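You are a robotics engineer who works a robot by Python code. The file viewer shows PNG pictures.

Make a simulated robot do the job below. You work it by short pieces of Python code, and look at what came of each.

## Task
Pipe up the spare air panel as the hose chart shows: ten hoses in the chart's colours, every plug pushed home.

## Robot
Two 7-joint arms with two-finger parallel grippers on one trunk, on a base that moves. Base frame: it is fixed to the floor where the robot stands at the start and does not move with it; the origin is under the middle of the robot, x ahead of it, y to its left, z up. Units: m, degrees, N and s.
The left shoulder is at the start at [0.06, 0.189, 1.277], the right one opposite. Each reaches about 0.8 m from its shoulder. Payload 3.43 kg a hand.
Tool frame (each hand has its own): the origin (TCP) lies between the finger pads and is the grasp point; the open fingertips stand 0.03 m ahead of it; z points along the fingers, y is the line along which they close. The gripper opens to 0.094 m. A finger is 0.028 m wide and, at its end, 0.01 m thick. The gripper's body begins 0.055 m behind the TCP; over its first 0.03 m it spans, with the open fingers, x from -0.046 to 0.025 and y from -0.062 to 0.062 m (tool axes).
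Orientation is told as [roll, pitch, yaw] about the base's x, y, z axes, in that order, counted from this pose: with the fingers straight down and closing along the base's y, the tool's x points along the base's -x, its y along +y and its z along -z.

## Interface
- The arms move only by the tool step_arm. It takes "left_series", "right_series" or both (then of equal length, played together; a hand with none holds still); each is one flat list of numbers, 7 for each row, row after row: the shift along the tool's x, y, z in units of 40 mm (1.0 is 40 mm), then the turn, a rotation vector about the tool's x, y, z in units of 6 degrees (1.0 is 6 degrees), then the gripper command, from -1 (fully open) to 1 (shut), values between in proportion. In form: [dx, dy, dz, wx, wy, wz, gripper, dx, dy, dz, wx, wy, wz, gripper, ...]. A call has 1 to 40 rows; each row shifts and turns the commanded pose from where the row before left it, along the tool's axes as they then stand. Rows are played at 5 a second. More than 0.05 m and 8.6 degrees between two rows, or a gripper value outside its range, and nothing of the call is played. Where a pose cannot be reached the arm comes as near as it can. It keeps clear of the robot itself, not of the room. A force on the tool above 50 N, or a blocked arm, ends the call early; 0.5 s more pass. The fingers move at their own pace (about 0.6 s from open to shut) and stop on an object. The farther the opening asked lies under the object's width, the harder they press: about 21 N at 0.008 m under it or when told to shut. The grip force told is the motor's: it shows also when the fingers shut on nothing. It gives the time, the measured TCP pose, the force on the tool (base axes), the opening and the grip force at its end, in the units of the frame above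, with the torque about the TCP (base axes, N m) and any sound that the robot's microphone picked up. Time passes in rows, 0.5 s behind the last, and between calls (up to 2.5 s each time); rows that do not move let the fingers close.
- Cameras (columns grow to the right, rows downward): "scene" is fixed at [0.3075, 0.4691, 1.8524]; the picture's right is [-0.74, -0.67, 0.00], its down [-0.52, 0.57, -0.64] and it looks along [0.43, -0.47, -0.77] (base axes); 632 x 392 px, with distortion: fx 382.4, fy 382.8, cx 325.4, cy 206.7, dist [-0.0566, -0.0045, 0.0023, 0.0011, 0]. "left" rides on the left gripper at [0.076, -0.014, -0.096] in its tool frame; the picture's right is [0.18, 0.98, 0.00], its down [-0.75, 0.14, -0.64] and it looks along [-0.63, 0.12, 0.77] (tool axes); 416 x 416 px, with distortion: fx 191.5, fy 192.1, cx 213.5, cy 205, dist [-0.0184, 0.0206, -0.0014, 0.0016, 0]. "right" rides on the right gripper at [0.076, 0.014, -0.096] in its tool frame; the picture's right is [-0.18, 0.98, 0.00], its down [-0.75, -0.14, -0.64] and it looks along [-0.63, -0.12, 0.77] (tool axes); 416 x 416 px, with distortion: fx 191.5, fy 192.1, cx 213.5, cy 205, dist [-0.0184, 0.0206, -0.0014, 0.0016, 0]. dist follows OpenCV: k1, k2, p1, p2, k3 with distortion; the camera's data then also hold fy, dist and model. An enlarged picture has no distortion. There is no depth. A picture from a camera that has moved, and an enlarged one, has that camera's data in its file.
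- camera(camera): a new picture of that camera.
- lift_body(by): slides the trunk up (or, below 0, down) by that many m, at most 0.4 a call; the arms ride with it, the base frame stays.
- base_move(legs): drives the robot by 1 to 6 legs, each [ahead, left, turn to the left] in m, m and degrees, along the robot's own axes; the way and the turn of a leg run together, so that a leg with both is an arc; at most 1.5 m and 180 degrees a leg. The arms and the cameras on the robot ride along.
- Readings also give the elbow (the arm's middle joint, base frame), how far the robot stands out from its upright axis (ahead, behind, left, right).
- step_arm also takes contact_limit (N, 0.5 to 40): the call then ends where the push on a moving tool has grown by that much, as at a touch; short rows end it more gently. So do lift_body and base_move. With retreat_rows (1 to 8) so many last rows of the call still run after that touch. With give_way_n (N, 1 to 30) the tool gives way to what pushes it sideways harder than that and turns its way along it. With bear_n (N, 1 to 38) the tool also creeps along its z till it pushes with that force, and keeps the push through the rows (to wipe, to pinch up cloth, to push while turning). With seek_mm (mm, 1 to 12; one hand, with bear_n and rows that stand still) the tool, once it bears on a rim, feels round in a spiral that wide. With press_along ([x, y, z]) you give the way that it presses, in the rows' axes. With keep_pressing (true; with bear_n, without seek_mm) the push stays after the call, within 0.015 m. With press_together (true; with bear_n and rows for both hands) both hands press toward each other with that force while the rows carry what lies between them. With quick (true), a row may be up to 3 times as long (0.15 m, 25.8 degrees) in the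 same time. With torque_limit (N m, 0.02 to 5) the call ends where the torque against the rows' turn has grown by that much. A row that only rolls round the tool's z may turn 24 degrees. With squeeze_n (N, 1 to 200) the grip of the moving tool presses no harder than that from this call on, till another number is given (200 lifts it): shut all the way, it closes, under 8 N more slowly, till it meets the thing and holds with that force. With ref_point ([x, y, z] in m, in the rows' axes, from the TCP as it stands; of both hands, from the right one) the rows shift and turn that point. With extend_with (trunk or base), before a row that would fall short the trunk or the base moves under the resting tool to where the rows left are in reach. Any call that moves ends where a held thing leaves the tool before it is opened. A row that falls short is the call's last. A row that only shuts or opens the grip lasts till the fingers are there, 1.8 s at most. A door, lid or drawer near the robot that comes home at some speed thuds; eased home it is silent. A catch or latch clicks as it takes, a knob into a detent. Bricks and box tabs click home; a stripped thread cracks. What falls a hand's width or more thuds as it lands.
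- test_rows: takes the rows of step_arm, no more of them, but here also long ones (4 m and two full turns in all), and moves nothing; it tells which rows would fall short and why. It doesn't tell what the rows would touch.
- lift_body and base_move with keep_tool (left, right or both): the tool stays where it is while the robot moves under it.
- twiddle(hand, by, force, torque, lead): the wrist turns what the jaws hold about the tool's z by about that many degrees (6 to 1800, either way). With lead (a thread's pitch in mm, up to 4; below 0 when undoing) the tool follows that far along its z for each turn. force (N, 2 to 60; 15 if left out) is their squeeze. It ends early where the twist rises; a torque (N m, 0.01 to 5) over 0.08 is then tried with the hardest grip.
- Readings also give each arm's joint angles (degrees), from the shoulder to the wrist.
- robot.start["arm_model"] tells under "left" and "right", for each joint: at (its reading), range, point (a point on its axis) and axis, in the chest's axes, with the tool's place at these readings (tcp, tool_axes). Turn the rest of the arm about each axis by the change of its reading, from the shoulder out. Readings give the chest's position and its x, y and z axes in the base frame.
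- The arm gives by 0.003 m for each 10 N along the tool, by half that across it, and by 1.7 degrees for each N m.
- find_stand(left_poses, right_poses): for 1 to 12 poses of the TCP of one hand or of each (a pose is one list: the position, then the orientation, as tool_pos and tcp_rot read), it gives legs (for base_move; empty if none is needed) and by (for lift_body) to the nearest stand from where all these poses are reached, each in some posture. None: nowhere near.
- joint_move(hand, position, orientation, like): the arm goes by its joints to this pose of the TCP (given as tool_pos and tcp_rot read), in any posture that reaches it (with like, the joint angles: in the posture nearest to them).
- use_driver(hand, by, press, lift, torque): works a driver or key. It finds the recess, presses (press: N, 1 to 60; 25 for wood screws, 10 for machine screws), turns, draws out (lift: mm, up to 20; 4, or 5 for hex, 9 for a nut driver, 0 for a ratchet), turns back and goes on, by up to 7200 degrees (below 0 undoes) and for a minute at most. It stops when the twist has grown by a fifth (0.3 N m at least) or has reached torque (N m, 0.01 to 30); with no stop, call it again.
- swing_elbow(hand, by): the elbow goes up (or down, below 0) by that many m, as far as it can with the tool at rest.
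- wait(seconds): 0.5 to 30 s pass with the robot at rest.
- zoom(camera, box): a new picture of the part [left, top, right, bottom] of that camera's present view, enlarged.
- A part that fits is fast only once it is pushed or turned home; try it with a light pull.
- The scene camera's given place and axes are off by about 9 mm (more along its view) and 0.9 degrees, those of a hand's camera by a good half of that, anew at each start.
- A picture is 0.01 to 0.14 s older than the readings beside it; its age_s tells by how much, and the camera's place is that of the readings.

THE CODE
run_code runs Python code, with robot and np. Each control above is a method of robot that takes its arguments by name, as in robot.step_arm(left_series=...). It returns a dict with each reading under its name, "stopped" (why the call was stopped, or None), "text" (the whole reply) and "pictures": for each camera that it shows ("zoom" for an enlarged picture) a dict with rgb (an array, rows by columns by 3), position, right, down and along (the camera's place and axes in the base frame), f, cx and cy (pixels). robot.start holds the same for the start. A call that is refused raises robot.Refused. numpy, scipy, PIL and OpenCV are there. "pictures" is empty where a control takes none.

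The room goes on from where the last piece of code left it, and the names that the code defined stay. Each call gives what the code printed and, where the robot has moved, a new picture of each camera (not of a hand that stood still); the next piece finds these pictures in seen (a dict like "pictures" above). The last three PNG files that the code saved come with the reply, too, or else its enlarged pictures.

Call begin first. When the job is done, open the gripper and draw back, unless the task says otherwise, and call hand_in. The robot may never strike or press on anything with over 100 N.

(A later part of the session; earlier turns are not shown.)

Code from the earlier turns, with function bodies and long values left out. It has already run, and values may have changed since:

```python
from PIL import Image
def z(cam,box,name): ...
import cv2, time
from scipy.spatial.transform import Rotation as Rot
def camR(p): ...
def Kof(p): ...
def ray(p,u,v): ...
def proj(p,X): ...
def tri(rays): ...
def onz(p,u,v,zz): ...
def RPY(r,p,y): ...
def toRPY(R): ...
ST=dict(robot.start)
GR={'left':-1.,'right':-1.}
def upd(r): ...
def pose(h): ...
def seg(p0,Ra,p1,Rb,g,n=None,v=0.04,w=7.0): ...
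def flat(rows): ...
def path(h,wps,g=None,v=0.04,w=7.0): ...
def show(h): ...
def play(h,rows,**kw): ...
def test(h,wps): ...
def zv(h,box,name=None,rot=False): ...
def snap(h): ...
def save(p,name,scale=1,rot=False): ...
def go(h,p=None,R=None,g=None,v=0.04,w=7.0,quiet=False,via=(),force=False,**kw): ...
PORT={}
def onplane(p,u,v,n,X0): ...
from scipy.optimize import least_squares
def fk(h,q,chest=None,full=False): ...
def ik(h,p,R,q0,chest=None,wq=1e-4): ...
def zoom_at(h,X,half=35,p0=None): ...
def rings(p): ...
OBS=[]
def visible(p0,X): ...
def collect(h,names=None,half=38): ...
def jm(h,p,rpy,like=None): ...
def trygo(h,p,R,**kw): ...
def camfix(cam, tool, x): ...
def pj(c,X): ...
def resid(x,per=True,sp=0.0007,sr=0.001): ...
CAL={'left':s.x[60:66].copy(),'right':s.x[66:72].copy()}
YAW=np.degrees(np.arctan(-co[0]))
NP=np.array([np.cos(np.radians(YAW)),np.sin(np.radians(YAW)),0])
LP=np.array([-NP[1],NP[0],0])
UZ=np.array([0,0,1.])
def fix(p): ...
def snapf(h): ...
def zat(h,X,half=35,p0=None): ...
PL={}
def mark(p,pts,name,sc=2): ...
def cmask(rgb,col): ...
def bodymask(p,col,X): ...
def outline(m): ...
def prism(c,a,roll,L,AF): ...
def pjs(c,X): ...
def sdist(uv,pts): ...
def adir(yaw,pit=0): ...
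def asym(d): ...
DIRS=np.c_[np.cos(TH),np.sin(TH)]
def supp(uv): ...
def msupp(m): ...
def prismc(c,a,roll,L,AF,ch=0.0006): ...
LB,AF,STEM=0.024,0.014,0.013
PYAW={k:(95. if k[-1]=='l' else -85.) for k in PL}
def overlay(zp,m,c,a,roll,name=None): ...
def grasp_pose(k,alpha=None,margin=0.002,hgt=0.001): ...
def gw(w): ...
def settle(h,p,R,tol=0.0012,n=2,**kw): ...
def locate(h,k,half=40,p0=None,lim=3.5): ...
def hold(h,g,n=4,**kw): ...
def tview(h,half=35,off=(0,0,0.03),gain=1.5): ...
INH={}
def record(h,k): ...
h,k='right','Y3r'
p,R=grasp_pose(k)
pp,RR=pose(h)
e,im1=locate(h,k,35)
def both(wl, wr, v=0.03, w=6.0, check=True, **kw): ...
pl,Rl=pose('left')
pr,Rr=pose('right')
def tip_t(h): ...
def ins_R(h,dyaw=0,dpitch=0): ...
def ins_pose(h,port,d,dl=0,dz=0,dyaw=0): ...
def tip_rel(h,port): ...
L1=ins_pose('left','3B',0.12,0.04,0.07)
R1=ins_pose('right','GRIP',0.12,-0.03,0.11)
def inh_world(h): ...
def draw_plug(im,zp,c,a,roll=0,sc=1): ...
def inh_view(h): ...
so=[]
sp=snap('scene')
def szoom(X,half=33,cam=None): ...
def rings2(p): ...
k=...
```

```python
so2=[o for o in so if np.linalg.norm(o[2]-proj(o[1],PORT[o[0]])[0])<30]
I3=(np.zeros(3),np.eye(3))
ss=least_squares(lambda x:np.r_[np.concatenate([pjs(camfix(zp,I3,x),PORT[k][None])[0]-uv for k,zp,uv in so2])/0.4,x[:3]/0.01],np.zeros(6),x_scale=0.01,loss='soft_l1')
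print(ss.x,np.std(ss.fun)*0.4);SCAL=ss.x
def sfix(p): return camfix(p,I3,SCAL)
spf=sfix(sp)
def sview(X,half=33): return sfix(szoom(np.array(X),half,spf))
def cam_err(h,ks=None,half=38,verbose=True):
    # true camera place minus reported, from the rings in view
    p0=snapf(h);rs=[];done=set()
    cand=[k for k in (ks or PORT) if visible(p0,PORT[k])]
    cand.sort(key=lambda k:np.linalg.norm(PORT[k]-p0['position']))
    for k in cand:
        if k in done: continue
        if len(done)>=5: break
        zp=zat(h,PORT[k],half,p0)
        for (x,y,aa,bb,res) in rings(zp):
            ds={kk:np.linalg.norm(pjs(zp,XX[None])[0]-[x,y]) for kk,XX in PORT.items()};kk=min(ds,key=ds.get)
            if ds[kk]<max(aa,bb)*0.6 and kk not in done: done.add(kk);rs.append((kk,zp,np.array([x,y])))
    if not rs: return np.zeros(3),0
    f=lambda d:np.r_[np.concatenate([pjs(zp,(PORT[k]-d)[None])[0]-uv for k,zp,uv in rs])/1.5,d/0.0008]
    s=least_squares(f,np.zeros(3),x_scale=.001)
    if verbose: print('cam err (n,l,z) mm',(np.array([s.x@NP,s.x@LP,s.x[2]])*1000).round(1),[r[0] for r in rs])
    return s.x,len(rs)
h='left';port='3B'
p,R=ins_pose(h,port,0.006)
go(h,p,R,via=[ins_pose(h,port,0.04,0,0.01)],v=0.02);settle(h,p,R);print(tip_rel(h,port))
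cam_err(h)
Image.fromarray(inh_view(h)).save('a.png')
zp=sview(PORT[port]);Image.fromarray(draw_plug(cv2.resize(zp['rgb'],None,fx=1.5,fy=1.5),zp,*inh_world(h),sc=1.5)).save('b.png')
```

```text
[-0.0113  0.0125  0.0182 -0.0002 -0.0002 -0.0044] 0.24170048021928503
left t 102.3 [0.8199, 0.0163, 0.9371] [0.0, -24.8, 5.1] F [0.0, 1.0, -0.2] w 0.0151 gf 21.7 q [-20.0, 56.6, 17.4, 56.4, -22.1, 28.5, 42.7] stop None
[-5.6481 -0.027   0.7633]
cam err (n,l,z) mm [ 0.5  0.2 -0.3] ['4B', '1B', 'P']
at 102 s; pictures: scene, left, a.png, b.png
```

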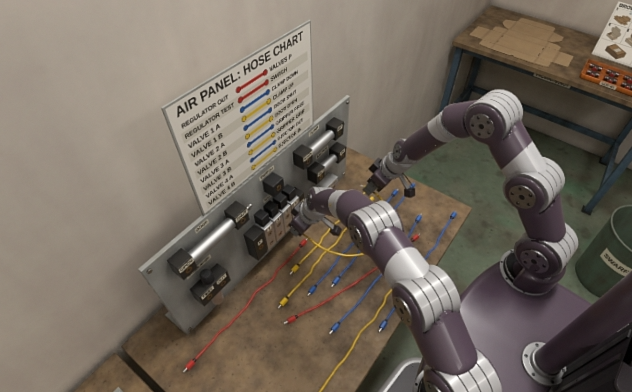

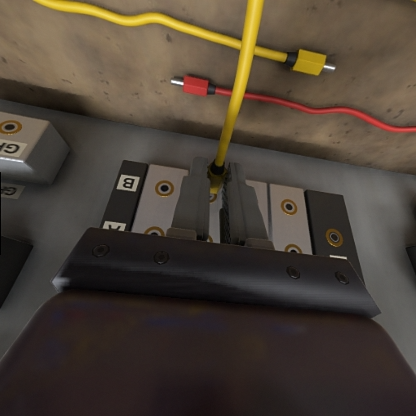

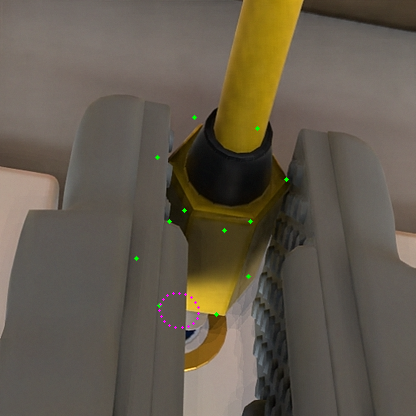

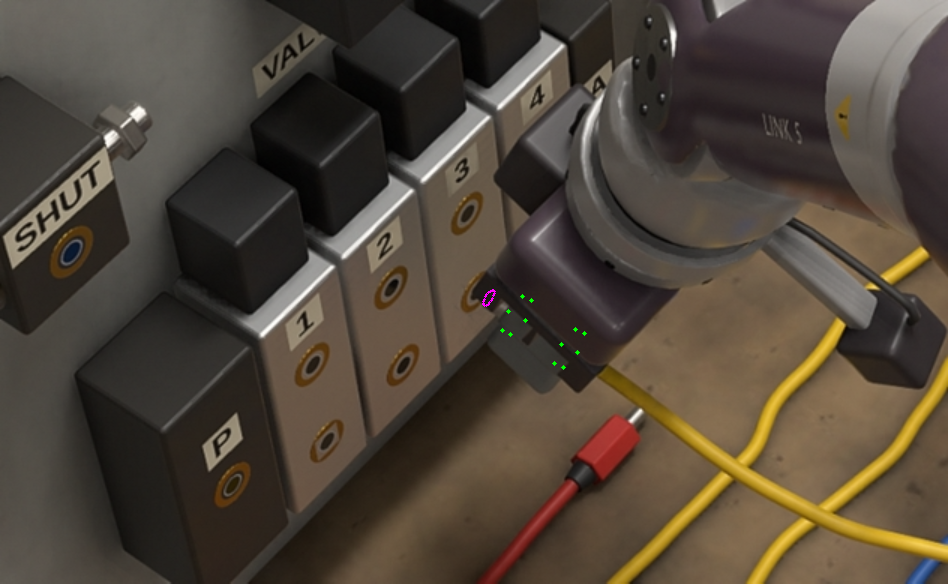

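```python
r=robot.zoom(camera='left',box=[180,140,250,210]);print([k for k in r], r['text'][:600])
CAMT={}
for h in('left','right'):
    d={}
    for o in OBS:
        if o['h']==h: d[o['pid']]=o
    ps=np.array([o['tool'][1].T@(o['cam']['position']-o['tool'][0]) for o in d.values()])
    Rs=Rot.from_matrix([o['tool'][1].T@camR(o['cam']) for o in d.values()])
    print(h,ps.mean(0),np.median(ps,0),ps.std(0),Rs.mean().as_matrix().T, np.degrees((Rs*Rs.mean().inv()).magnitude()))
```

```text
['stopped', 'text', '5.94 times; it has an f, cx and cy of its own', 'pictures'] 5.94 times; it has an f, cx and cy of its own
left [ 0.0762 -0.0142 -0.0966] [ 0.0764 -0.0144 -0.0964] [0.0009 0.0007 0.0006] [[ 0.1835  0.983   0.0002]
 [-0.7536  0.1408 -0.6421]
 [-0.6312  0.1177  0.7666]] [0.118  0.1654 0.1328 0.1356 0.1772 0.0979 0.0361 0.1361 0.0828 0.0748]
right [ 0.0764  0.015  -0.0964] [ 0.0762  0.0151 -0.0964] [0.001 0.001 0.001] [[-0.1846  0.9828  0.0008]
 [-0.7533 -0.1409 -0.6424]
 [-0.6312 -0.1192  0.7664]] [0.0636 0.2884 0.0729 0.088  0.0788 0.0989 0.186  0.1499 0.0438 0.1121 0.1774]
at 102 s; pictures: 433_zoom.png
```

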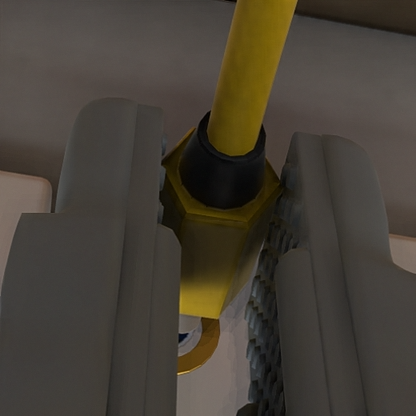

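```python
for h,sg in(('left',1),('right',-1)):
    al=np.array([-0.6312,sg*0.1182,0.7665]);al/=np.linalg.norm(al);ri=np.cross(al,[0,0,1.]);ri/=np.linalg.norm(ri);dn=np.cross(al,ri)
    CAMT[h]=camfix(dict(position=np.array([0.0763,-sg*0.0144,-0.0964]),right=ri,down=dn,along=al),I3,CAL[h]);print(CAMT[h])
def tzoom(h,box):
    zp=zv(h,box);c=dict(zp);c.update(CAMT[h]);return c
TBOX={'left':[180,140,250,210],'right':[176,145,246,215]}
def inh_view(h,gain=1.6):
    zp=tzoom(h,TBOX[h]);im=np.clip(zp['rgb'].astype(float)*gain,0,255).astype(np.uint8)
    c,a=INH[h]['c'],INH[h]['a'];e1=np.array([0,1.,0]);e2=np.cross(a,e1)
    t=np.arange(6)*np.pi/3;ring=(np.outer(np.cos(t),e1)+np.outer(np.sin(t),e2))*AF/np.sqrt(3)
    for u,v in pjs(zp,np.r_[c+ring+a*LB/2,c+ring-a*LB/2]): cv2.circle(im,(int(round(u)),int(round(v))),2,(0,255,0),-1)
    t=np.linspace(0,2*np.pi,20)
    for u,v in pjs(zp,c+a*(LB/2+STEM)+0.003*(np.outer(np.cos(t),e1)+np.outer(np.sin(t),e2))): cv2.circle(im,(int(round(u)),int(round(v))),1,(255,0,255),-1)
    return im
im1=inh_view('left');im0=inh_view('right')
h='left'
def shift(h,d,v=0.001,**kw):
    p,R=pose(h);r=play(h,seg(p,R,p+np.array(d),R,GR[h],v=v),**kw);show(h);return r
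r=shift(h,NP*0.011-UZ*0.0004,contact_limit=4);print(tip_rel(h,port),ST[h+'_wrist_torque'])
Image.fromarray(np.hstack([im1,inh_view(h),im0])).save('a.png')
```

```text
{'position': array([ 0.0757, -0.0141, -0.0988]), 'right': array([0.1839, 0.9829, 0.0043]), 'down': array([-0.7565,  0.1443, -0.6379]), 'along': array([-0.6276,  0.1141,  0.7701])}
{'position': array([ 0.078 ,  0.0165, -0.0906]), 'right': array([-0.1835,  0.983 ,  0.0051]), 'down': array([-0.7535, -0.1373, -0.6429]), 'along': array([-0.6313, -0.1219,  0.7659])}
STOPPED stopped in row 12 (left hand): the force on the tool changed by as much as was asked; the commanded pose now lies on the row's line, as far along as the tool got
left t 105.4 [0.8275, 0.0165, 0.9375] [0.2, -24.3, 5.2] F [0.4, 0.9, -2.7] w 0.0151 gf 20.8 q [-19.8, 59.6, 15.2, 53.3, -20.0, 31.2, 40.3] stop stopped in row 12 (left hand): the force on the tool changed by as much as was asked; the commanded pose now lies on the row's line, as far along as the tool got
[ 1.7063 -0.3332  0.8232] [0.01, 0.12, 0.01]
at 105 s; pictures: scene, left, a.png
```

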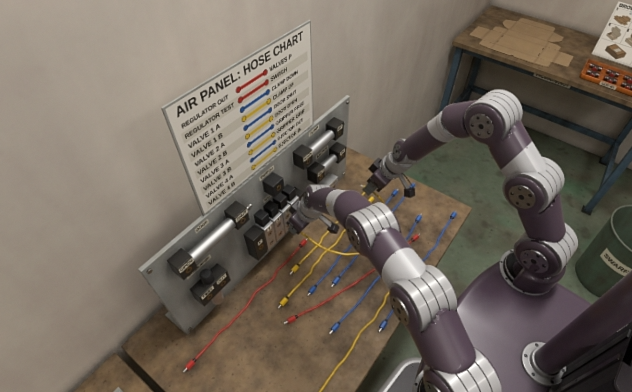

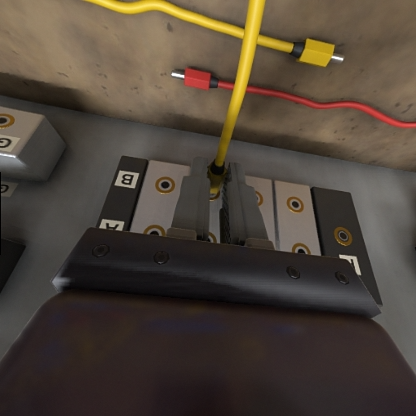

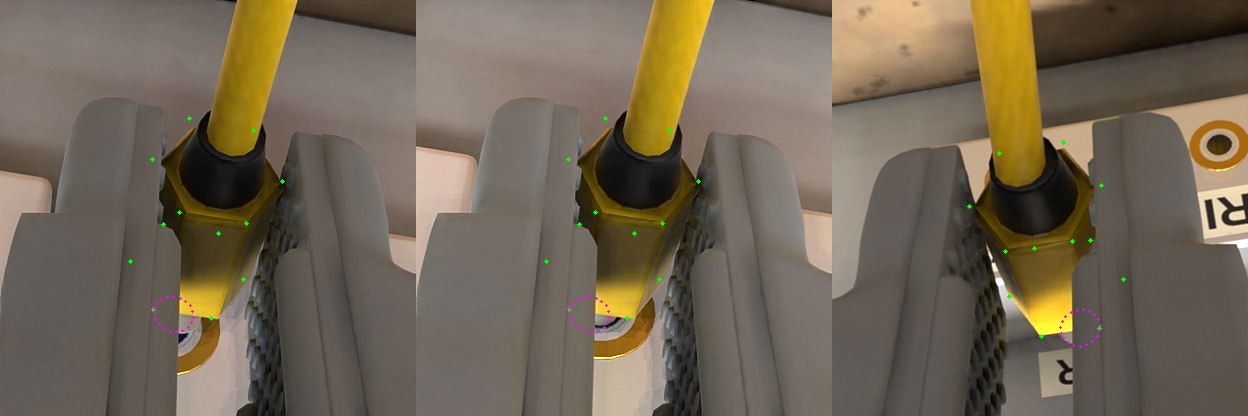

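```python
INH['left']['c'][1]=0.0008;INH['right']['c'][1]=-0.0008
def seek(h,n=15,mm=3,rows=3):
    p,R=pose(h)
    r=upd(robot.step_arm(**{h+'_series':flat([[0,0,0,0,0,0,GR[h]]]*rows)},bear_n=n,seek_mm=mm,press_along=[float(x) for x in R.T@NP]))
    show(h);print([l for l in r['text'].split('\n') if not l.startswith(('left_','right_','chest','trunk','robot x','stands','time'))]);return r
r=seek(h,15,3);print(tip_rel(h,port),ST[h+'_wrist_torque'])
Image.fromarray(inh_view(h)).save('a.png')
zp=zat('right',PORT[port],35);save(zp,'b.png',2,rot=True)
```

```text
left t 109.2 [0.8398, 0.0173, 0.9371] [0.3, -21.2, 5.2] F [-5.0, 0.9, -0.2] w 0.0147 gf 21.4 q [-18.8, 65.7, 10.0, 47.0, -14.0, 38.6, 33.5] stop stopped in row 3 (left hand): it sank and bears again, or is held from two sides; the commanded pose is now the measured one
["left joints allow a turn about the tool's z of: [200.0, -140.0]", 'the left tool went since the first touch: [0.0097, 0.0012, 0.0012]', 'heard: snap', 'stopped in row 3 (left hand): it sank and bears again, or is held from two sides; the commanded pose is now the measured one']
[12.5289  0.1814 -1.6365] [0.0, 0.1, 0.03]
at 109 s; pictures: scene, left, a.png, b.png
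```

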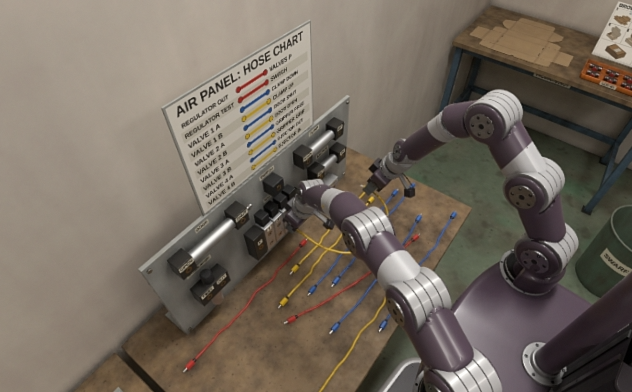

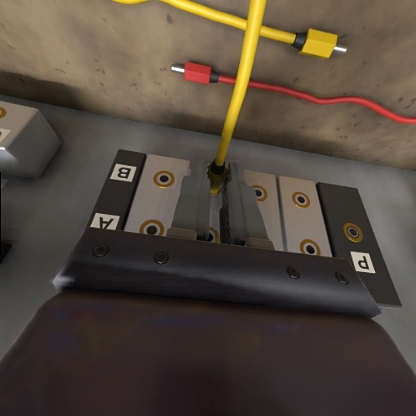

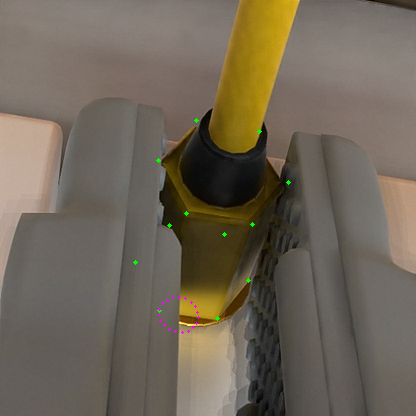

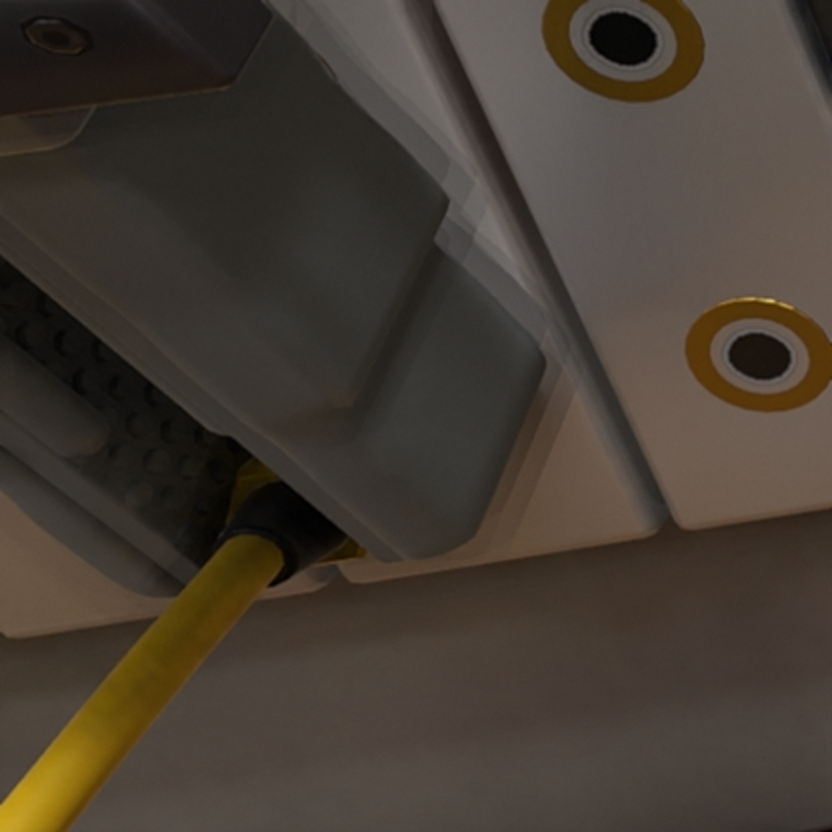

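```python
def fpanel(h):
    F=np.array(ST[h+'_force']);return np.array([F@NP,F@LP,F[2]]).round(1)
r=shift(h,-NP*0.002,v=0.001);print(fpanel(h),tip_rel(h,port))
r=shift(h,-NP*0.001,v=0.001);print(fpanel(h),tip_rel(h,port))
r=hold(h,1,3);print(fpanel(h),tip_rel(h,port))
Image.fromarray(inh_view(h)).save('a.png')
```

```text
left t 110.2 [0.8397, 0.0172, 0.9371] [0.3, -21.4, 5.2] F [0.3, 2.8, 0.5] w 0.0147 gf 21.3 q [-18.9, 65.4, 10.2, 47.2, -14.5, 38.3, 34.1] stop None
[0.6 2.8 0.5] [12.52    0.0909 -1.5059]
left t 110.5 [0.8397, 0.0172, 0.937] [0.4, -21.5, 5.1] F [2.4, 0.7, -1.7] w 0.0147 gf 21.1 q [-18.9, 65.1, 10.4, 47.5, -14.5, 38.0, 34.1] stop None
[ 2.5  0.5 -1.7] [12.571   0.0956 -1.5387]
[ 2.   1.4 -0.8] [12.5806  0.1337 -1.4092]
at 111 s; pictures: scene, a.png
```

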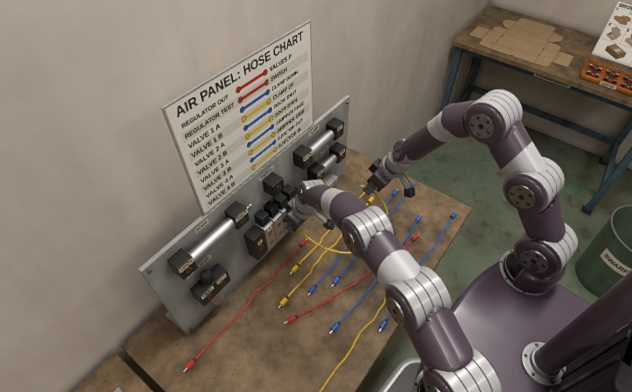

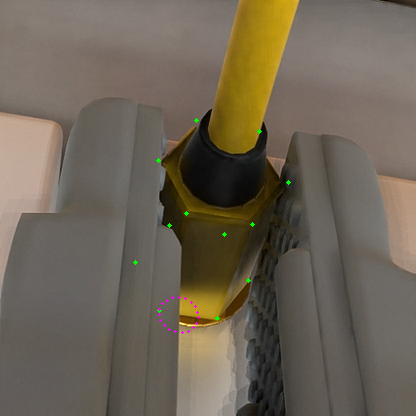

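```python
r=shift(h,-NP*0.001,v=0.001);r=hold(h,1,3);print(fpanel(h),tip_rel(h,port))
r=shift(h,NP*0.002,v=0.001);print(fpanel(h),tip_rel(h,port))
r=hold(h,gw(0.026),4);show(h)
r=shift(h,-NP*0.02+UZ*0.025,v=0.01)
r=shift(h,-NP*0.04+UZ*0.04+LP*0.04,v=0.02)
zp=zat('right',PORT[port],35);save(zp,'b.png',2,rot=True)
zp=sview(PORT[port]);Image.fromarray(draw_plug(cv2.resize(zp['rgb'],None,fx=1.5,fy=1.5),zp,PORT[port]-NP*LB/2,NP,sc=1.5)).save('a.png')
```

```text
left t 111.6 [0.8396, 0.0172, 0.9369] [0.2, -21.5, 5.1] F [4.9, 4.4, -0.5] w 0.0147 gf 20.6 q [-18.9, 64.9, 10.6, 47.8, -14.7, 37.7, 34.3] stop None
[ 5.2  3.1 -1.5] [12.472  -0.0357 -1.642 ]
left t 113.0 [0.8397, 0.0172, 0.937] [0.2, -21.5, 5.3] F [0.2, 2.2, -0.6] w 0.0147 gf 20.9 q [-18.9, 65.2, 10.4, 47.4, -14.6, 38.1, 34.2] stop None
[ 0.4  2.2 -0.6] [12.5688  0.0859 -1.542 ]
left t 114.2 [0.8395, 0.0165, 0.9368] [0.0, -21.0, 5.3] F [-0.2, -0.6, -0.2] w 0.0261 gf 0.0 q [-18.9, 65.5, 10.1, 47.1, -13.7, 38.6, 33.5] stop None
left t 115.4 [0.819, 0.0158, 0.9628] [0.0, -21.1, 5.3] F [1.0, -0.4, 0.0] w 0.0261 gf 0.1 q [-19.7, 56.5, 13.8, 55.3, -15.0, 36.0, 35.8] stop None
left t 116.7 [0.7748, 0.0545, 1.0022] [0.0, -21.1, 5.3] F [0.4, -0.5, 0.3] w 0.0261 gf 0.2 q [-17.2, 39.6, 20.3, 71.7, -16.1, 29.7, 35.2] stop None
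at 117 s; pictures: scene, left, b.png, a.png
```

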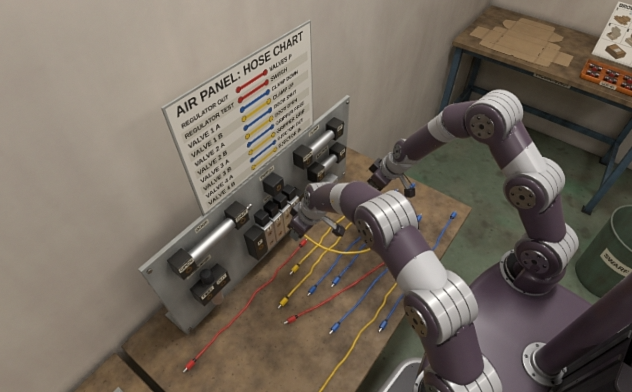

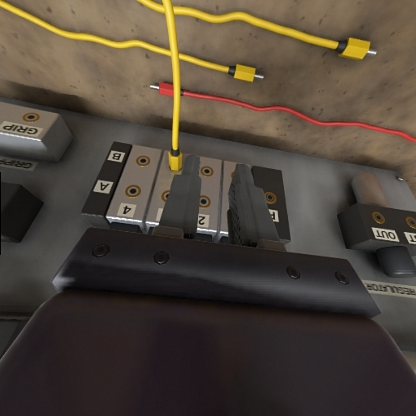

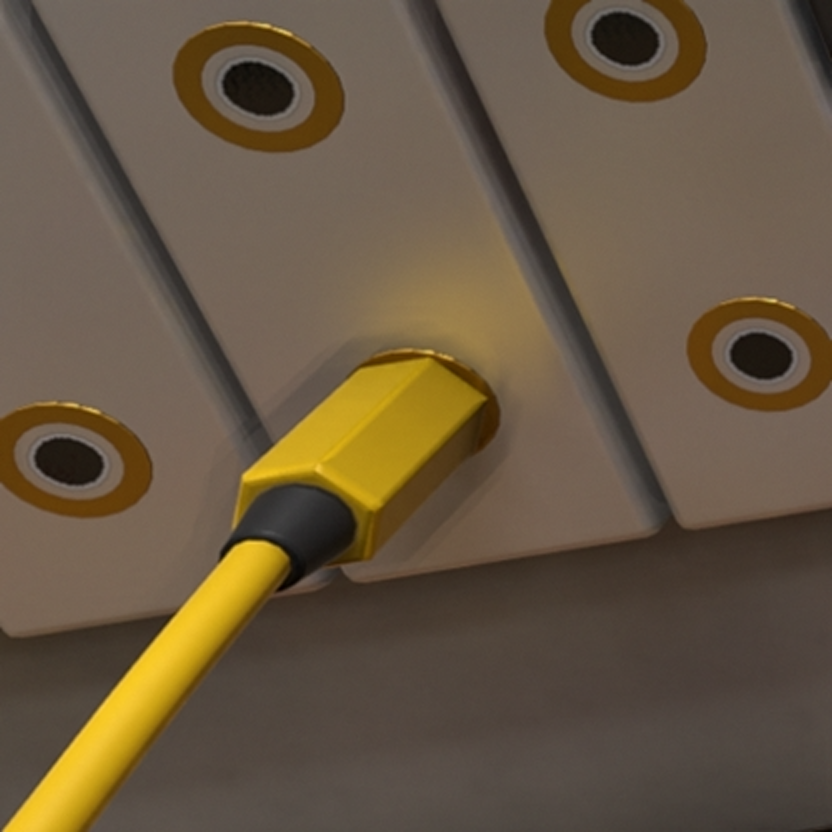

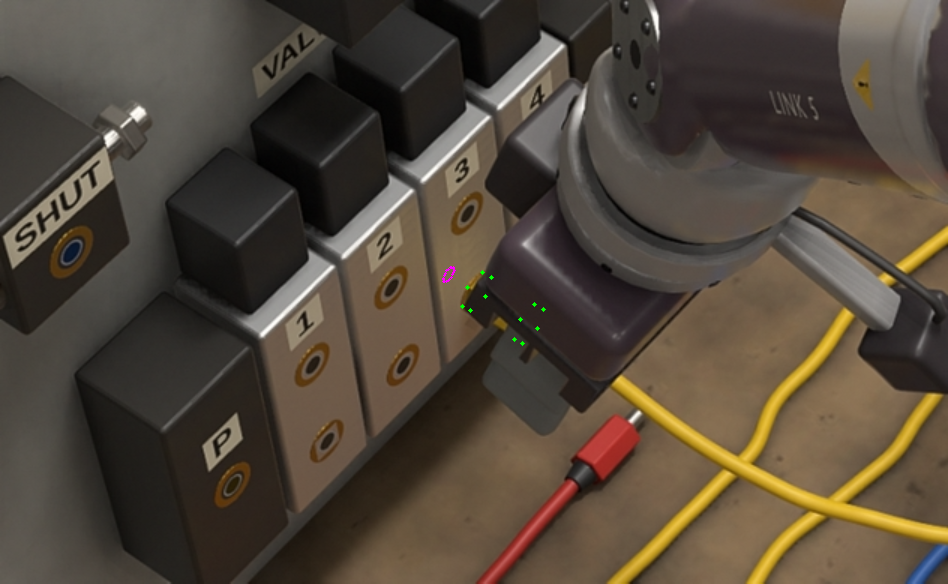

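```python
def tip_cam(h,port,verbose=True):
    d,n=cam_err(h,verbose=verbose);p0=snapf(h)
    t=p0['position']+d+camR(p0)@camR(CAMT[h]).T@(tip_t(h)-CAMT[h]['position'])-PORT[port]
    return np.array([t@NP,t@LP,t[2]]),n
def approach(h,port,via=None,d=0.005):
    p,R=ins_pose(h,port,d)
    go(h,p,R,via=via if via is not None else [ins_pose(h,port,0.04,0,0.01)],v=0.02,contact_limit=None) if False else go(h,p,R,via=via if via is not None else [ins_pose(h,port,0.04,0,0.01)],v=0.02)
    hold(h,GR[h],2)
    t,n=tip_cam(h,port);print('tip by camera',(t*1000).round(1),'by readings',tip_rel(h,port).round(1));return t
trygo('left',(0.66,0.22,1.08),RPY(0,-20,20))
h='right';port='GRIP'
t=approach(h,port)
Image.fromarray(inh_view(h)).save('a.png')
```

```text
left t 118.4 [0.6598, 0.2159, 1.0754] [0.0, -20.4, 19.7] F [0.3, 0.8, 0.0] w 0.0261 gf 0.1 q [0.5, 8.2, 26.8, 101.7, -16.0, 24.8, 32.7] stop None
right t 120.6 [0.8332, -0.1697, 0.9016] [-0.1, -25.5, 5.4] F [-0.1, 0.2, -0.1] w 0.0149 gf 20.7 q [-1.3, 67.7, -3.5, 76.4, 7.2, 14.0, -10.7] stop None
cam err (n,l,z) mm [-0.4 -0.5 -0.3] ['FREE']
tip by camera [-6.4 -1.3  2.1] by readings [-6.6 -2.1  2.3]
at 121 s; pictures: scene, right, left, a.png
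```

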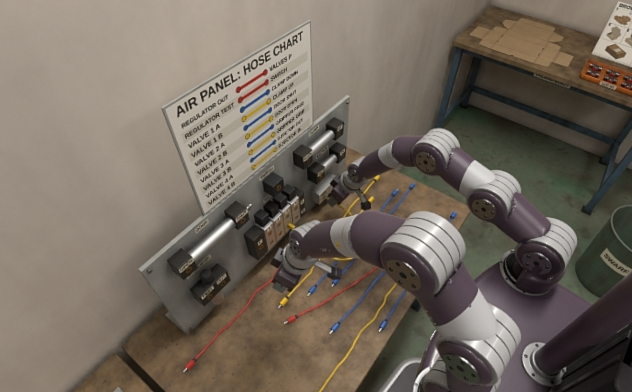

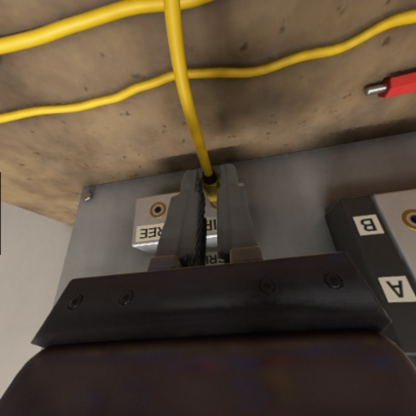

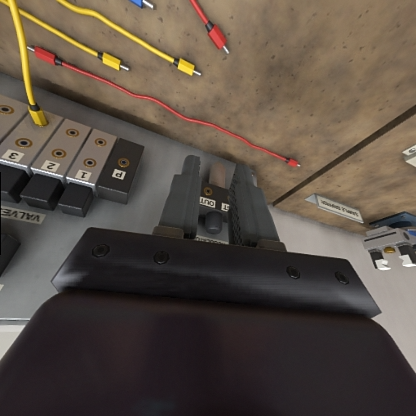

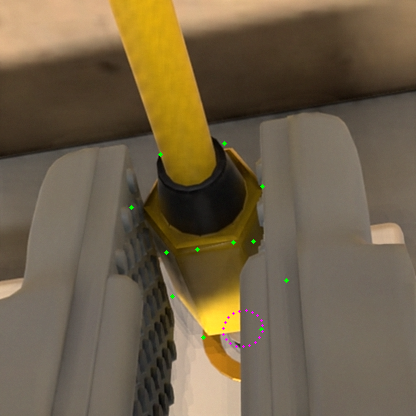

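```python
INH['right']['c'][1]=0.0
def align(h,port,d=0.004,n=2,dz=-0.0003):
    for i in range(n+1):
        t,nr=tip_cam(h,port,False)
        e=np.array([-d,0,dz])-t
        print(' tip',(t*1000).round(1),'rings',nr)
        if (abs(e[1])<0.0006 and abs(e[2])<0.0006) or i==n: return t
        p,R=pose(h);play(h,seg(p,R,p+NP*e[0]+LP*e[1]+UZ*e[2],R,GR[h],n=1)+[[0,0,0,0,0,0,GR[h]]]*1)
def feed(h,port,t):
    p,R=pose(h);r=play(h,seg(p,R,p+NP*(0.005-t[0]),R,GR[h],v=0.0012),contact_limit=4)
    print(' fed',tip_rel(h,port).round(1),'F',fpanel(h),ST[h+'_tcp_rot'])
t=align(h,port);feed(h,port,t)
r=seek(h,15,3);print(tip_rel(h,port),fpanel(h))
Image.fromarray(inh_view(h)).save('a.png')
```

```text
tip [-6.4 -0.5  2.1] rings 1
 tip [-3.9  0.8 -0.1] rings 1
 tip [-2.3  0.2 -0.5] rings 1
 fed [ 2.8 -1.8 -1.3] F [-2.2 -2.2  0. ] [-0.1, -25.4, 5.3]
right t 128.3 [0.8562, -0.1669, 0.901] [0.6, -19.6, 6.2] F [-4.1, -1.9, 0.1] w 0.0149 gf 21.1 q [-1.3, 76.7, -8.2, 60.7, 4.2, 31.3, -8.1] stop stopped in row 3 (right hand): it sank and bears again, or is held from two sides; the commanded pose is now the measured one
["right joints allow a turn about the tool's z of: [180.0, -160.0]", 'the right tool went since the first touch: [0.0115, 0.0001, 0.0017]', 'heard: snap', 'stopped in row 3 (right hand): it sank and bears again, or is held from two sides; the commanded pose is now the measured one']
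[13.6819  0.21   -2.0836] [-4.3 -1.5  0.1]
at 128 s; pictures: scene, right, a.png
```

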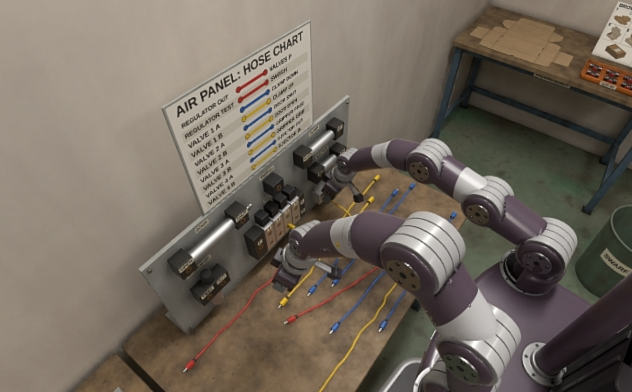

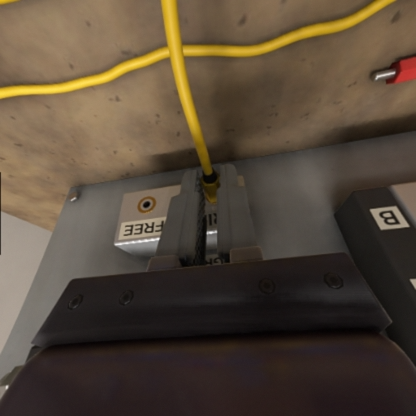

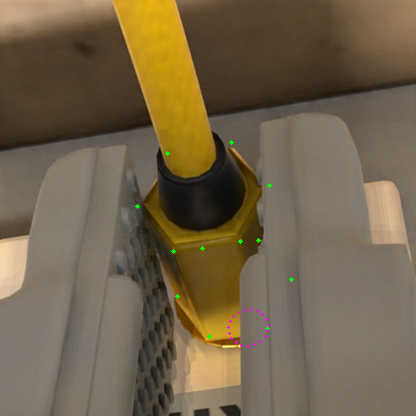

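```python
def pulltest(h,port,F=3.5):
    t0=tip_rel(h,port)[0];tot=0
    for i in range(8):
        f=fpanel(h)[0]
        if f>F: break
        d=min(0.004,max(0.0008,(F+0.8-f)*0.00038));tot+=d
        p,R=pose(h);play(h,seg(p,R,p-NP*d,R,GR[h],v=0.002)+[[0,0,0,0,0,0,GR[h]]]*2)
        if t0-tip_rel(h,port)[0]>4: break
    f=fpanel(h)[0];t1=tip_rel(h,port)[0]
    print(' pull test: F',f,'depth',round(t0,1),'->',round(t1,1))
    p,R=pose(h);play(h,seg(p,R,p+NP*max(0,f)*0.00038,R,GR[h],n=1))
    return f>F and t0-t1<2.5
def release(h,w=0.026,back=0.02,up=0.025):
    hold(h,gw(w),4);p,R=pose(h);play(h,seg(p,R,p-NP*back+UZ*up,R,GR[h],v=0.01));show(h)
print(pulltest(h,port));release(h)
trygo(h,(0.70,-0.25,1.03),RPY(0,-20,15),via=[(pose(h)[0]-NP*0.04+UZ*0.05,None)])
zp=zat(h,PORT[port],35);save(zp,'b.png',1,rot=True)
trygo('left',(0.62,0.30,1.08),RPY(0,-15,-25))
a=z('scene',[240,150,400,290],'a.png')
```

```text
pull test: F 5.7 depth 13.7 -> 13.7
True
right t 133.0 [0.835, -0.169, 0.9238] [0.3, -19.7, 6.4] F [-0.1, -1.0, -0.5] w 0.0256 gf 0.1 q [-1.1, 68.1, -5.9, 71.2, 4.5, 26.8, -8.9] stop None
right t 134.7 [0.6996, -0.2483, 1.0304] [0.4, -20.2, 14.5] F [-0.4, 0.7, 0.2] w 0.0256 gf 0.1 q [11.4, 33.2, 2.2, 107.4, 26.1, 21.0, -49.1] stop None
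left t 136.6 [0.6228, 0.3007, 1.0806] [-0.3, -15.1, -25.1] F [0.3, -0.7, -0.3] w 0.0261 gf 0.2 q [22.1, 8.8, 25.3, 100.4, 19.0, 36.7, -61.6] stop None
a.png (389, 632, 3) {'position': array([0.3075, 0.4691, 1.8524]), 'right': array([-0.7419, -0.6705,  0.    ]), 'down': array([-0.5161,  0.5711, -0.6384]), 'along': array([ 0.428 , -0.4737, -0.7697]), 'f': 1060.0, 'cx': 331.2, 'cy': 157.8, 'age_s': 0.067}
at 137 s; pictures: scene, right, left, b.png, a.png
```

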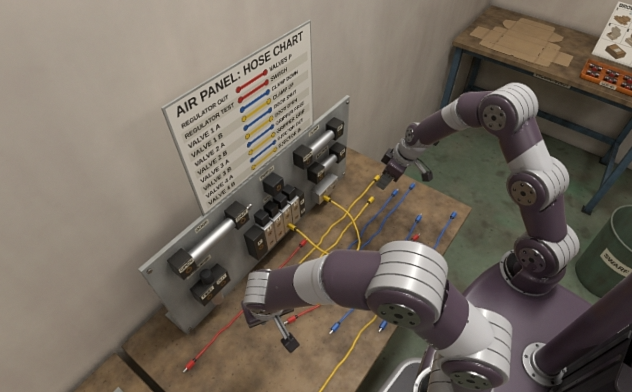

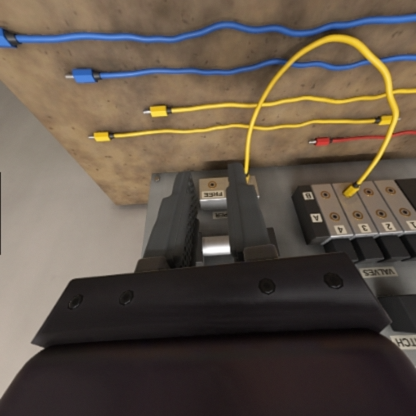

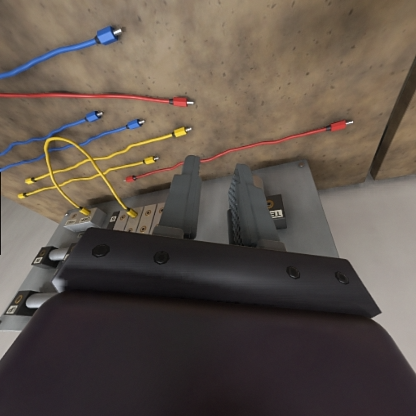

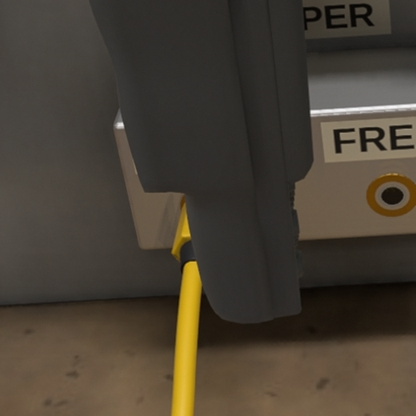

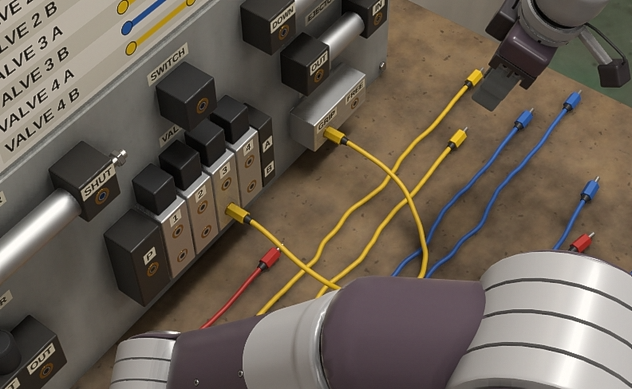

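```python
DONE={'3B':'Y','GRIP':'Y'}
for k in('Y3l','Y3r'): PL.pop(k)
def Z(h,n=2): return [[0,0,0,0,0,0,GR[h]]]*n
def go(h,p=None,R=None,g=None,v=0.04,w=7.0,quiet=False,via=(),force=False,**kw):
    rows=path(h,list(via)+[(p,R)],g,v,w)
    if len(rows)<=40 : t=robot.test_rows(**{h+'_series':flat(rows)})['text']
    else: t=robot.test_rows(**{h+'_series':flat(path(h,list(via)+[(p,R)],g,0.08,15))})['text']
    if 'every row is in reach' not in t and not force: raise RuntimeError(t)
    r=play(h,rows+[[0,0,0,0,0,0,rows[-1][6]]]*2,**kw)
    if not quiet: show(h)
    return r
def rel(h,d,dR=None,v=0.002,nz=1,**kw):
    p,R=pose(h);return play(h,seg(p,R,p+np.array(d),R if dR is None else dR,GR[h],v=v)+Z(h,nz),**kw)
def cmask(rgb,col):
    hsv=cv2.cvtColor(rgb,cv2.COLOR_RGB2HSV);H,Sa,V=[hsv[...,i].astype(int) for i in range(3)]
    if col=='Y': m=(H>=18)&(H<=33)&(Sa>170)&(V>45)
    if col=='R': m=((H<=6)|(H>=172))&(Sa>140)&(V>40)
    if col=='B': m=(H>=100)&(H<=120)&(Sa>125)&(V>45)
    return m.astype(np.uint8)
def fitplug(zp,k,X,yaw):
    m=bodymask(zp,k[0],X)
    if m is None: return 99,X,yaw,zp['rgb']
    hs=msupp(m);yy,xx=np.nonzero(m);c0=onz(zp,xx.mean(),yy.mean(),0.807)
    a0=adir(np.radians(yaw));use=np.ones(len(DIRS),bool)
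    vd=c0-zp['position'];vd/=np.linalg.norm(vd)
    if vd@a0>0.25:
        uv=pjs(zp,np.array([c0,c0-a0*0.01]));b=uv[1]-uv[0];b/=np.linalg.norm(b);use=DIRS@b<0.35
    f=lambda x:(supp(pjs(zp,prismc(np.r_[x[:2],0.807],adir(x[2]),0,LB,AF)))-hs)[use]
    s=least_squares(f,np.r_[c0[:2],np.radians(yaw)],x_scale=[.001,.001,.05],loss='soft_l1')
    e=np.sqrt(np.mean(s.fun**2));c=np.r_[s.x[:2],0.807]
    return e,c,np.degrees(s.x[2]),overlay(zp,m,c,adir(s.x[2]),0)
def worldcam(h,zp,p,R):
    c=dict(zp);c['position']=p+R@CAMT[h]['position']
    for q in('right','down','along'): c[q]=R@CAMT[h][q]
    return c
CORNER=np.array([0.014,0,0.03])
def locate_rel(h,k,touch=False,half=40):
    p,R=pose(h)
    if touch: p=p+UZ*(0.8002-(p+R@CORNER)[2])
    zp=worldcam(h,zat(h,PL[k],half),p,R)
    e,c,yaw,im=fitplug(zp,k,PL[k],PYAW[k])
    print(' ',k,c,round(yaw,1),'rms',round(e,2),'moved',((c-PL[k])*1000).round(1))
    if e<4: PL[k]=c;PYAW[k]=yaw
    return e,p,R,im
def hover(h,k,via=None,up=0.04,w=0.032):
    p,R=grasp_pose(k)
    go(h,p+UZ*up,R,g=gw(w),via=via if via is not None else [(p+UZ*0.11,R)])
    return locate_rel(h,k)
def pick(h,k,margin=0.002):
    p,R=grasp_pose(k,margin=margin)
    go(h,p+UZ*0.004,R,v=0.015,quiet=True)
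    ims=[]
    for it in range(3):
        r=rel(h,-UZ*0.010,v=0.001,nz=0,contact_limit=2.5)
        pp,RR=pose(h);cz=(pp+RR@CORNER)[2]
        if not r['stopped'] or abs(cz-0.8)>0.0022: raise RuntimeError('odd touch %s %s'%(cz,r['stopped']))
        e,pp,RR,im=locate_rel(h,k,True,35)
        if e>4: Image.fromarray(im).save('err.png');raise RuntimeError('bad fit')
        p,R=grasp_pose(k,margin=margin);d=p-pp;d[2]=0;a=adir(np.radians(PYAW[k]))
        dy=np.degrees(Rot.from_matrix(R@RR.T).as_rotvec()[2])
        print('  corner z',round(cz,4),'axial err',round(d@a*1000,1),'lat',round(np.cross(a,d)[2]*1000,1),'yaw',round(dy,1))
        if (-0.0009<d@a<0.0011 and abs(np.cross(a,d)[2])<0.0022 and abs(dy)<3) or it==2: break
        rel(h,UZ*0.003,nz=0);rel(h,d,dR=R,nz=1)
    hold(h,1,5)
    c=RR.T@(PL[k]-pp);c[1]={'left':0.0006,'right':0.0}[h];a=RR.T@adir(np.radians(PYAW[k]));a[1]=0;a/=np.linalg.norm(a)
    INH[h]=dict(k=k,c=c,a=a);print('  in hand',h,c,a,'width',ST[h+'_width'],'grip',ST[h+'_gripper_force'])
    return np.hstack([im,inh_view(h)])
trygo('left',(0.60,0.20,1.02),RPY(0,-8,0))
p0=snapf('left');ims=[]
for k in ['B1l','B2l','Y2l','Y1l','R2l','B3l']:
    ims.append(locate('left',k,40,p0)[1])
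Image.fromarray(cv2.resize(np.vstack([np.hstack(ims[:3]),np.hstack(ims[3:])]),None,fx=.7,fy=.7,interpolation=cv2.INTER_AREA)).save('a.png')
```

```text
left t 138.2 [0.5991, 0.1999, 1.0218] [0.5, -8.0, 0.1] F [0.2, -0.6, 0.2] w 0.0261 gf 0.2 q [1.9, 10.0, 28.6, 108.8, -0.2, 24.6, -1.6] stop None
B1l [0.6938 0.098  0.807 ] 95.3 rms 2.05 moved [-6.3  3.2 -1. ]
B2l [0.66   0.0258 0.807 ] 98.1 rms 2.2 moved [-8.7  5.  -1. ]
Y1l [0.7865 0.0812 0.807 ] 95.2 rms 0.67 moved [-5.1  1.2 -1. ]
R2l [0.6742 0.2084 0.807 ] 72.8 rms 0.67 moved [-0.3  1.   0. ]
B3l [0.5639 0.1412 0.807 ] 92.2 rms 1.54 moved [-8.8  6.  -1. ]
at 138 s; pictures: scene, left, a.png
```

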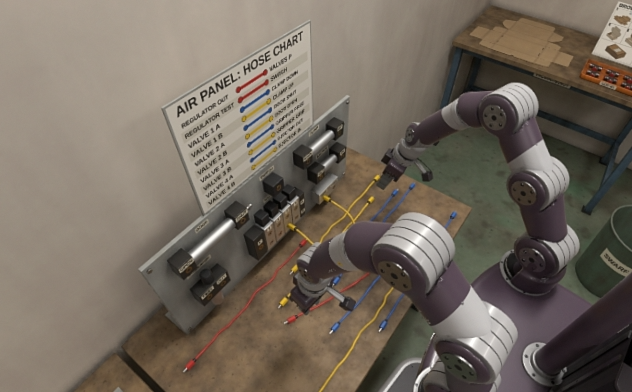

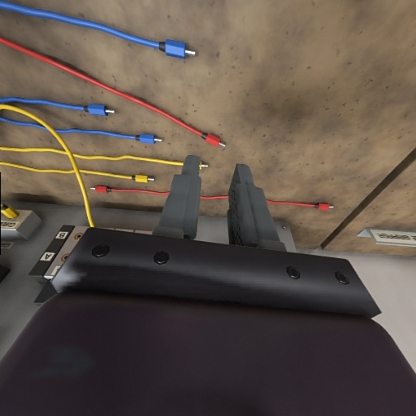

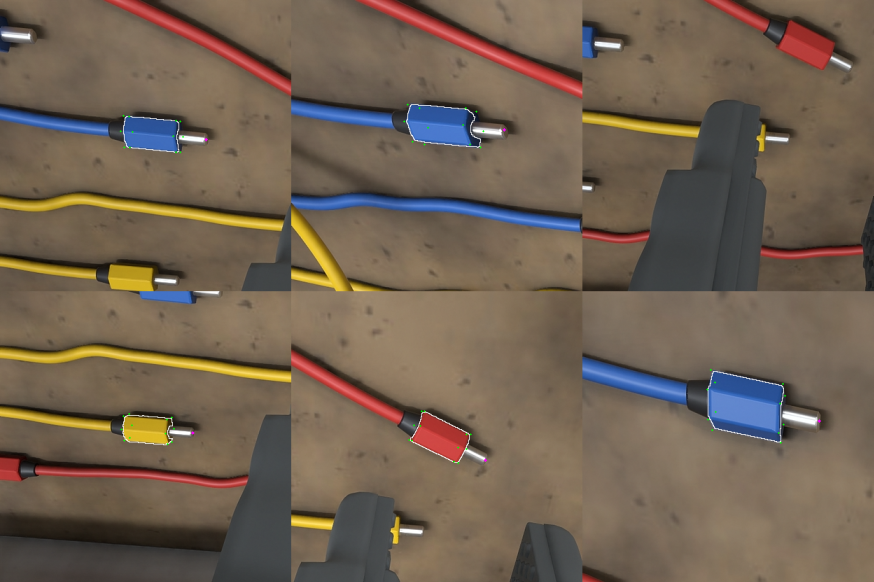

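```python
from scipy.optimize import minimize
def rod(pa,da,pb,db,lam=0.1,ell=0.46,N=24,init=None):
    ds=ell/N;EI=lam**3
    fixa=np.array([pa-da*ds,pa]);fixb=np.array([pb,pb-db*ds])
    t=np.linspace(0,1,N+1)[1:-1,None];k=max(0.05,np.sqrt(max(ell**2-np.sum((pa-pb)**2),0))*0.62)
    X=(1-t)**3*pa+3*t*(1-t)**2*(pa+da*k)+3*t*t*(1-t)*(pb+db*k)+t**3*pb if init is None else init
    ks=200/ds*1.0
    def E(x):
        P_=np.r_[fixa,x.reshape(-1,3),fixb];G=np.zeros_like(P_)
        d=np.diff(P_,axis=0);l=np.linalg.norm(d,axis=1);e=0.5*ks*np.sum((l-ds)**2);g=(ks*(l-ds)/l)[:,None]*d;G[1:]+=g;G[:-1]-=g
        b=P_[2:]-2*P_[1:-1]+P_[:-2];kb=EI/ds**3;e+=0.5*kb*np.sum(b*b);G[2:]+=kb*b;G[1:-1]-=2*kb*b;G[:-2]+=kb*b
        e+=ds*P_[:,2].sum();G[:,2]+=ds
        pen=np.maximum(0.806-P_[:,2],0);e+=0.5*100*np.sum(pen**2);G[:,2]-=100*pen
        return e*1000,G[2:-2].ravel()*1000
    s=minimize(E,X.ravel(),jac=True,method='L-BFGS-B',options=dict(maxiter=6000,maxfun=8000,ftol=1e-14))
    return np.r_[[pa],s.x.reshape(-1,3),[pb]]
def loop(a,b,lam,ell=0.456): return rod(PORT[a]-NP*0.033,-NP,PORT[b]-NP*0.033,-NP,lam,ell)
pl=snapf('left');pr=snapf('right');ps=sfix(snap('scene'))
ims=[cv2.resize(p['rgb'],None,fx=1.5,fy=1.5,interpolation=cv2.INTER_CUBIC) for p in(pl,pr)]
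for lam,col in((0.08,(255,0,255)),(0.11,(0,255,0)),(0.15,(0,255,255))):
    C=loop('3B','GRIP',lam);print(lam,C[12],C[6])
    for im,p in zip(ims,(pl,pr)):
        for u,v in proj(p,C)*1.5+.25: cv2.circle(im,(int(u),int(v)),2,col,-1)
Image.fromarray(np.hstack(ims)).save('a.png')
```

```text
0.08 [ 0.6875 -0.0769  0.8055] [0.7396 0.0063 0.8467]
0.11 [ 0.6851 -0.0769  0.8068] [0.7326 0.0037 0.8591]
0.15 [ 0.676  -0.08    0.8248] [0.7265 0.0013 0.8731]
at 138 s; pictures: a.png
```

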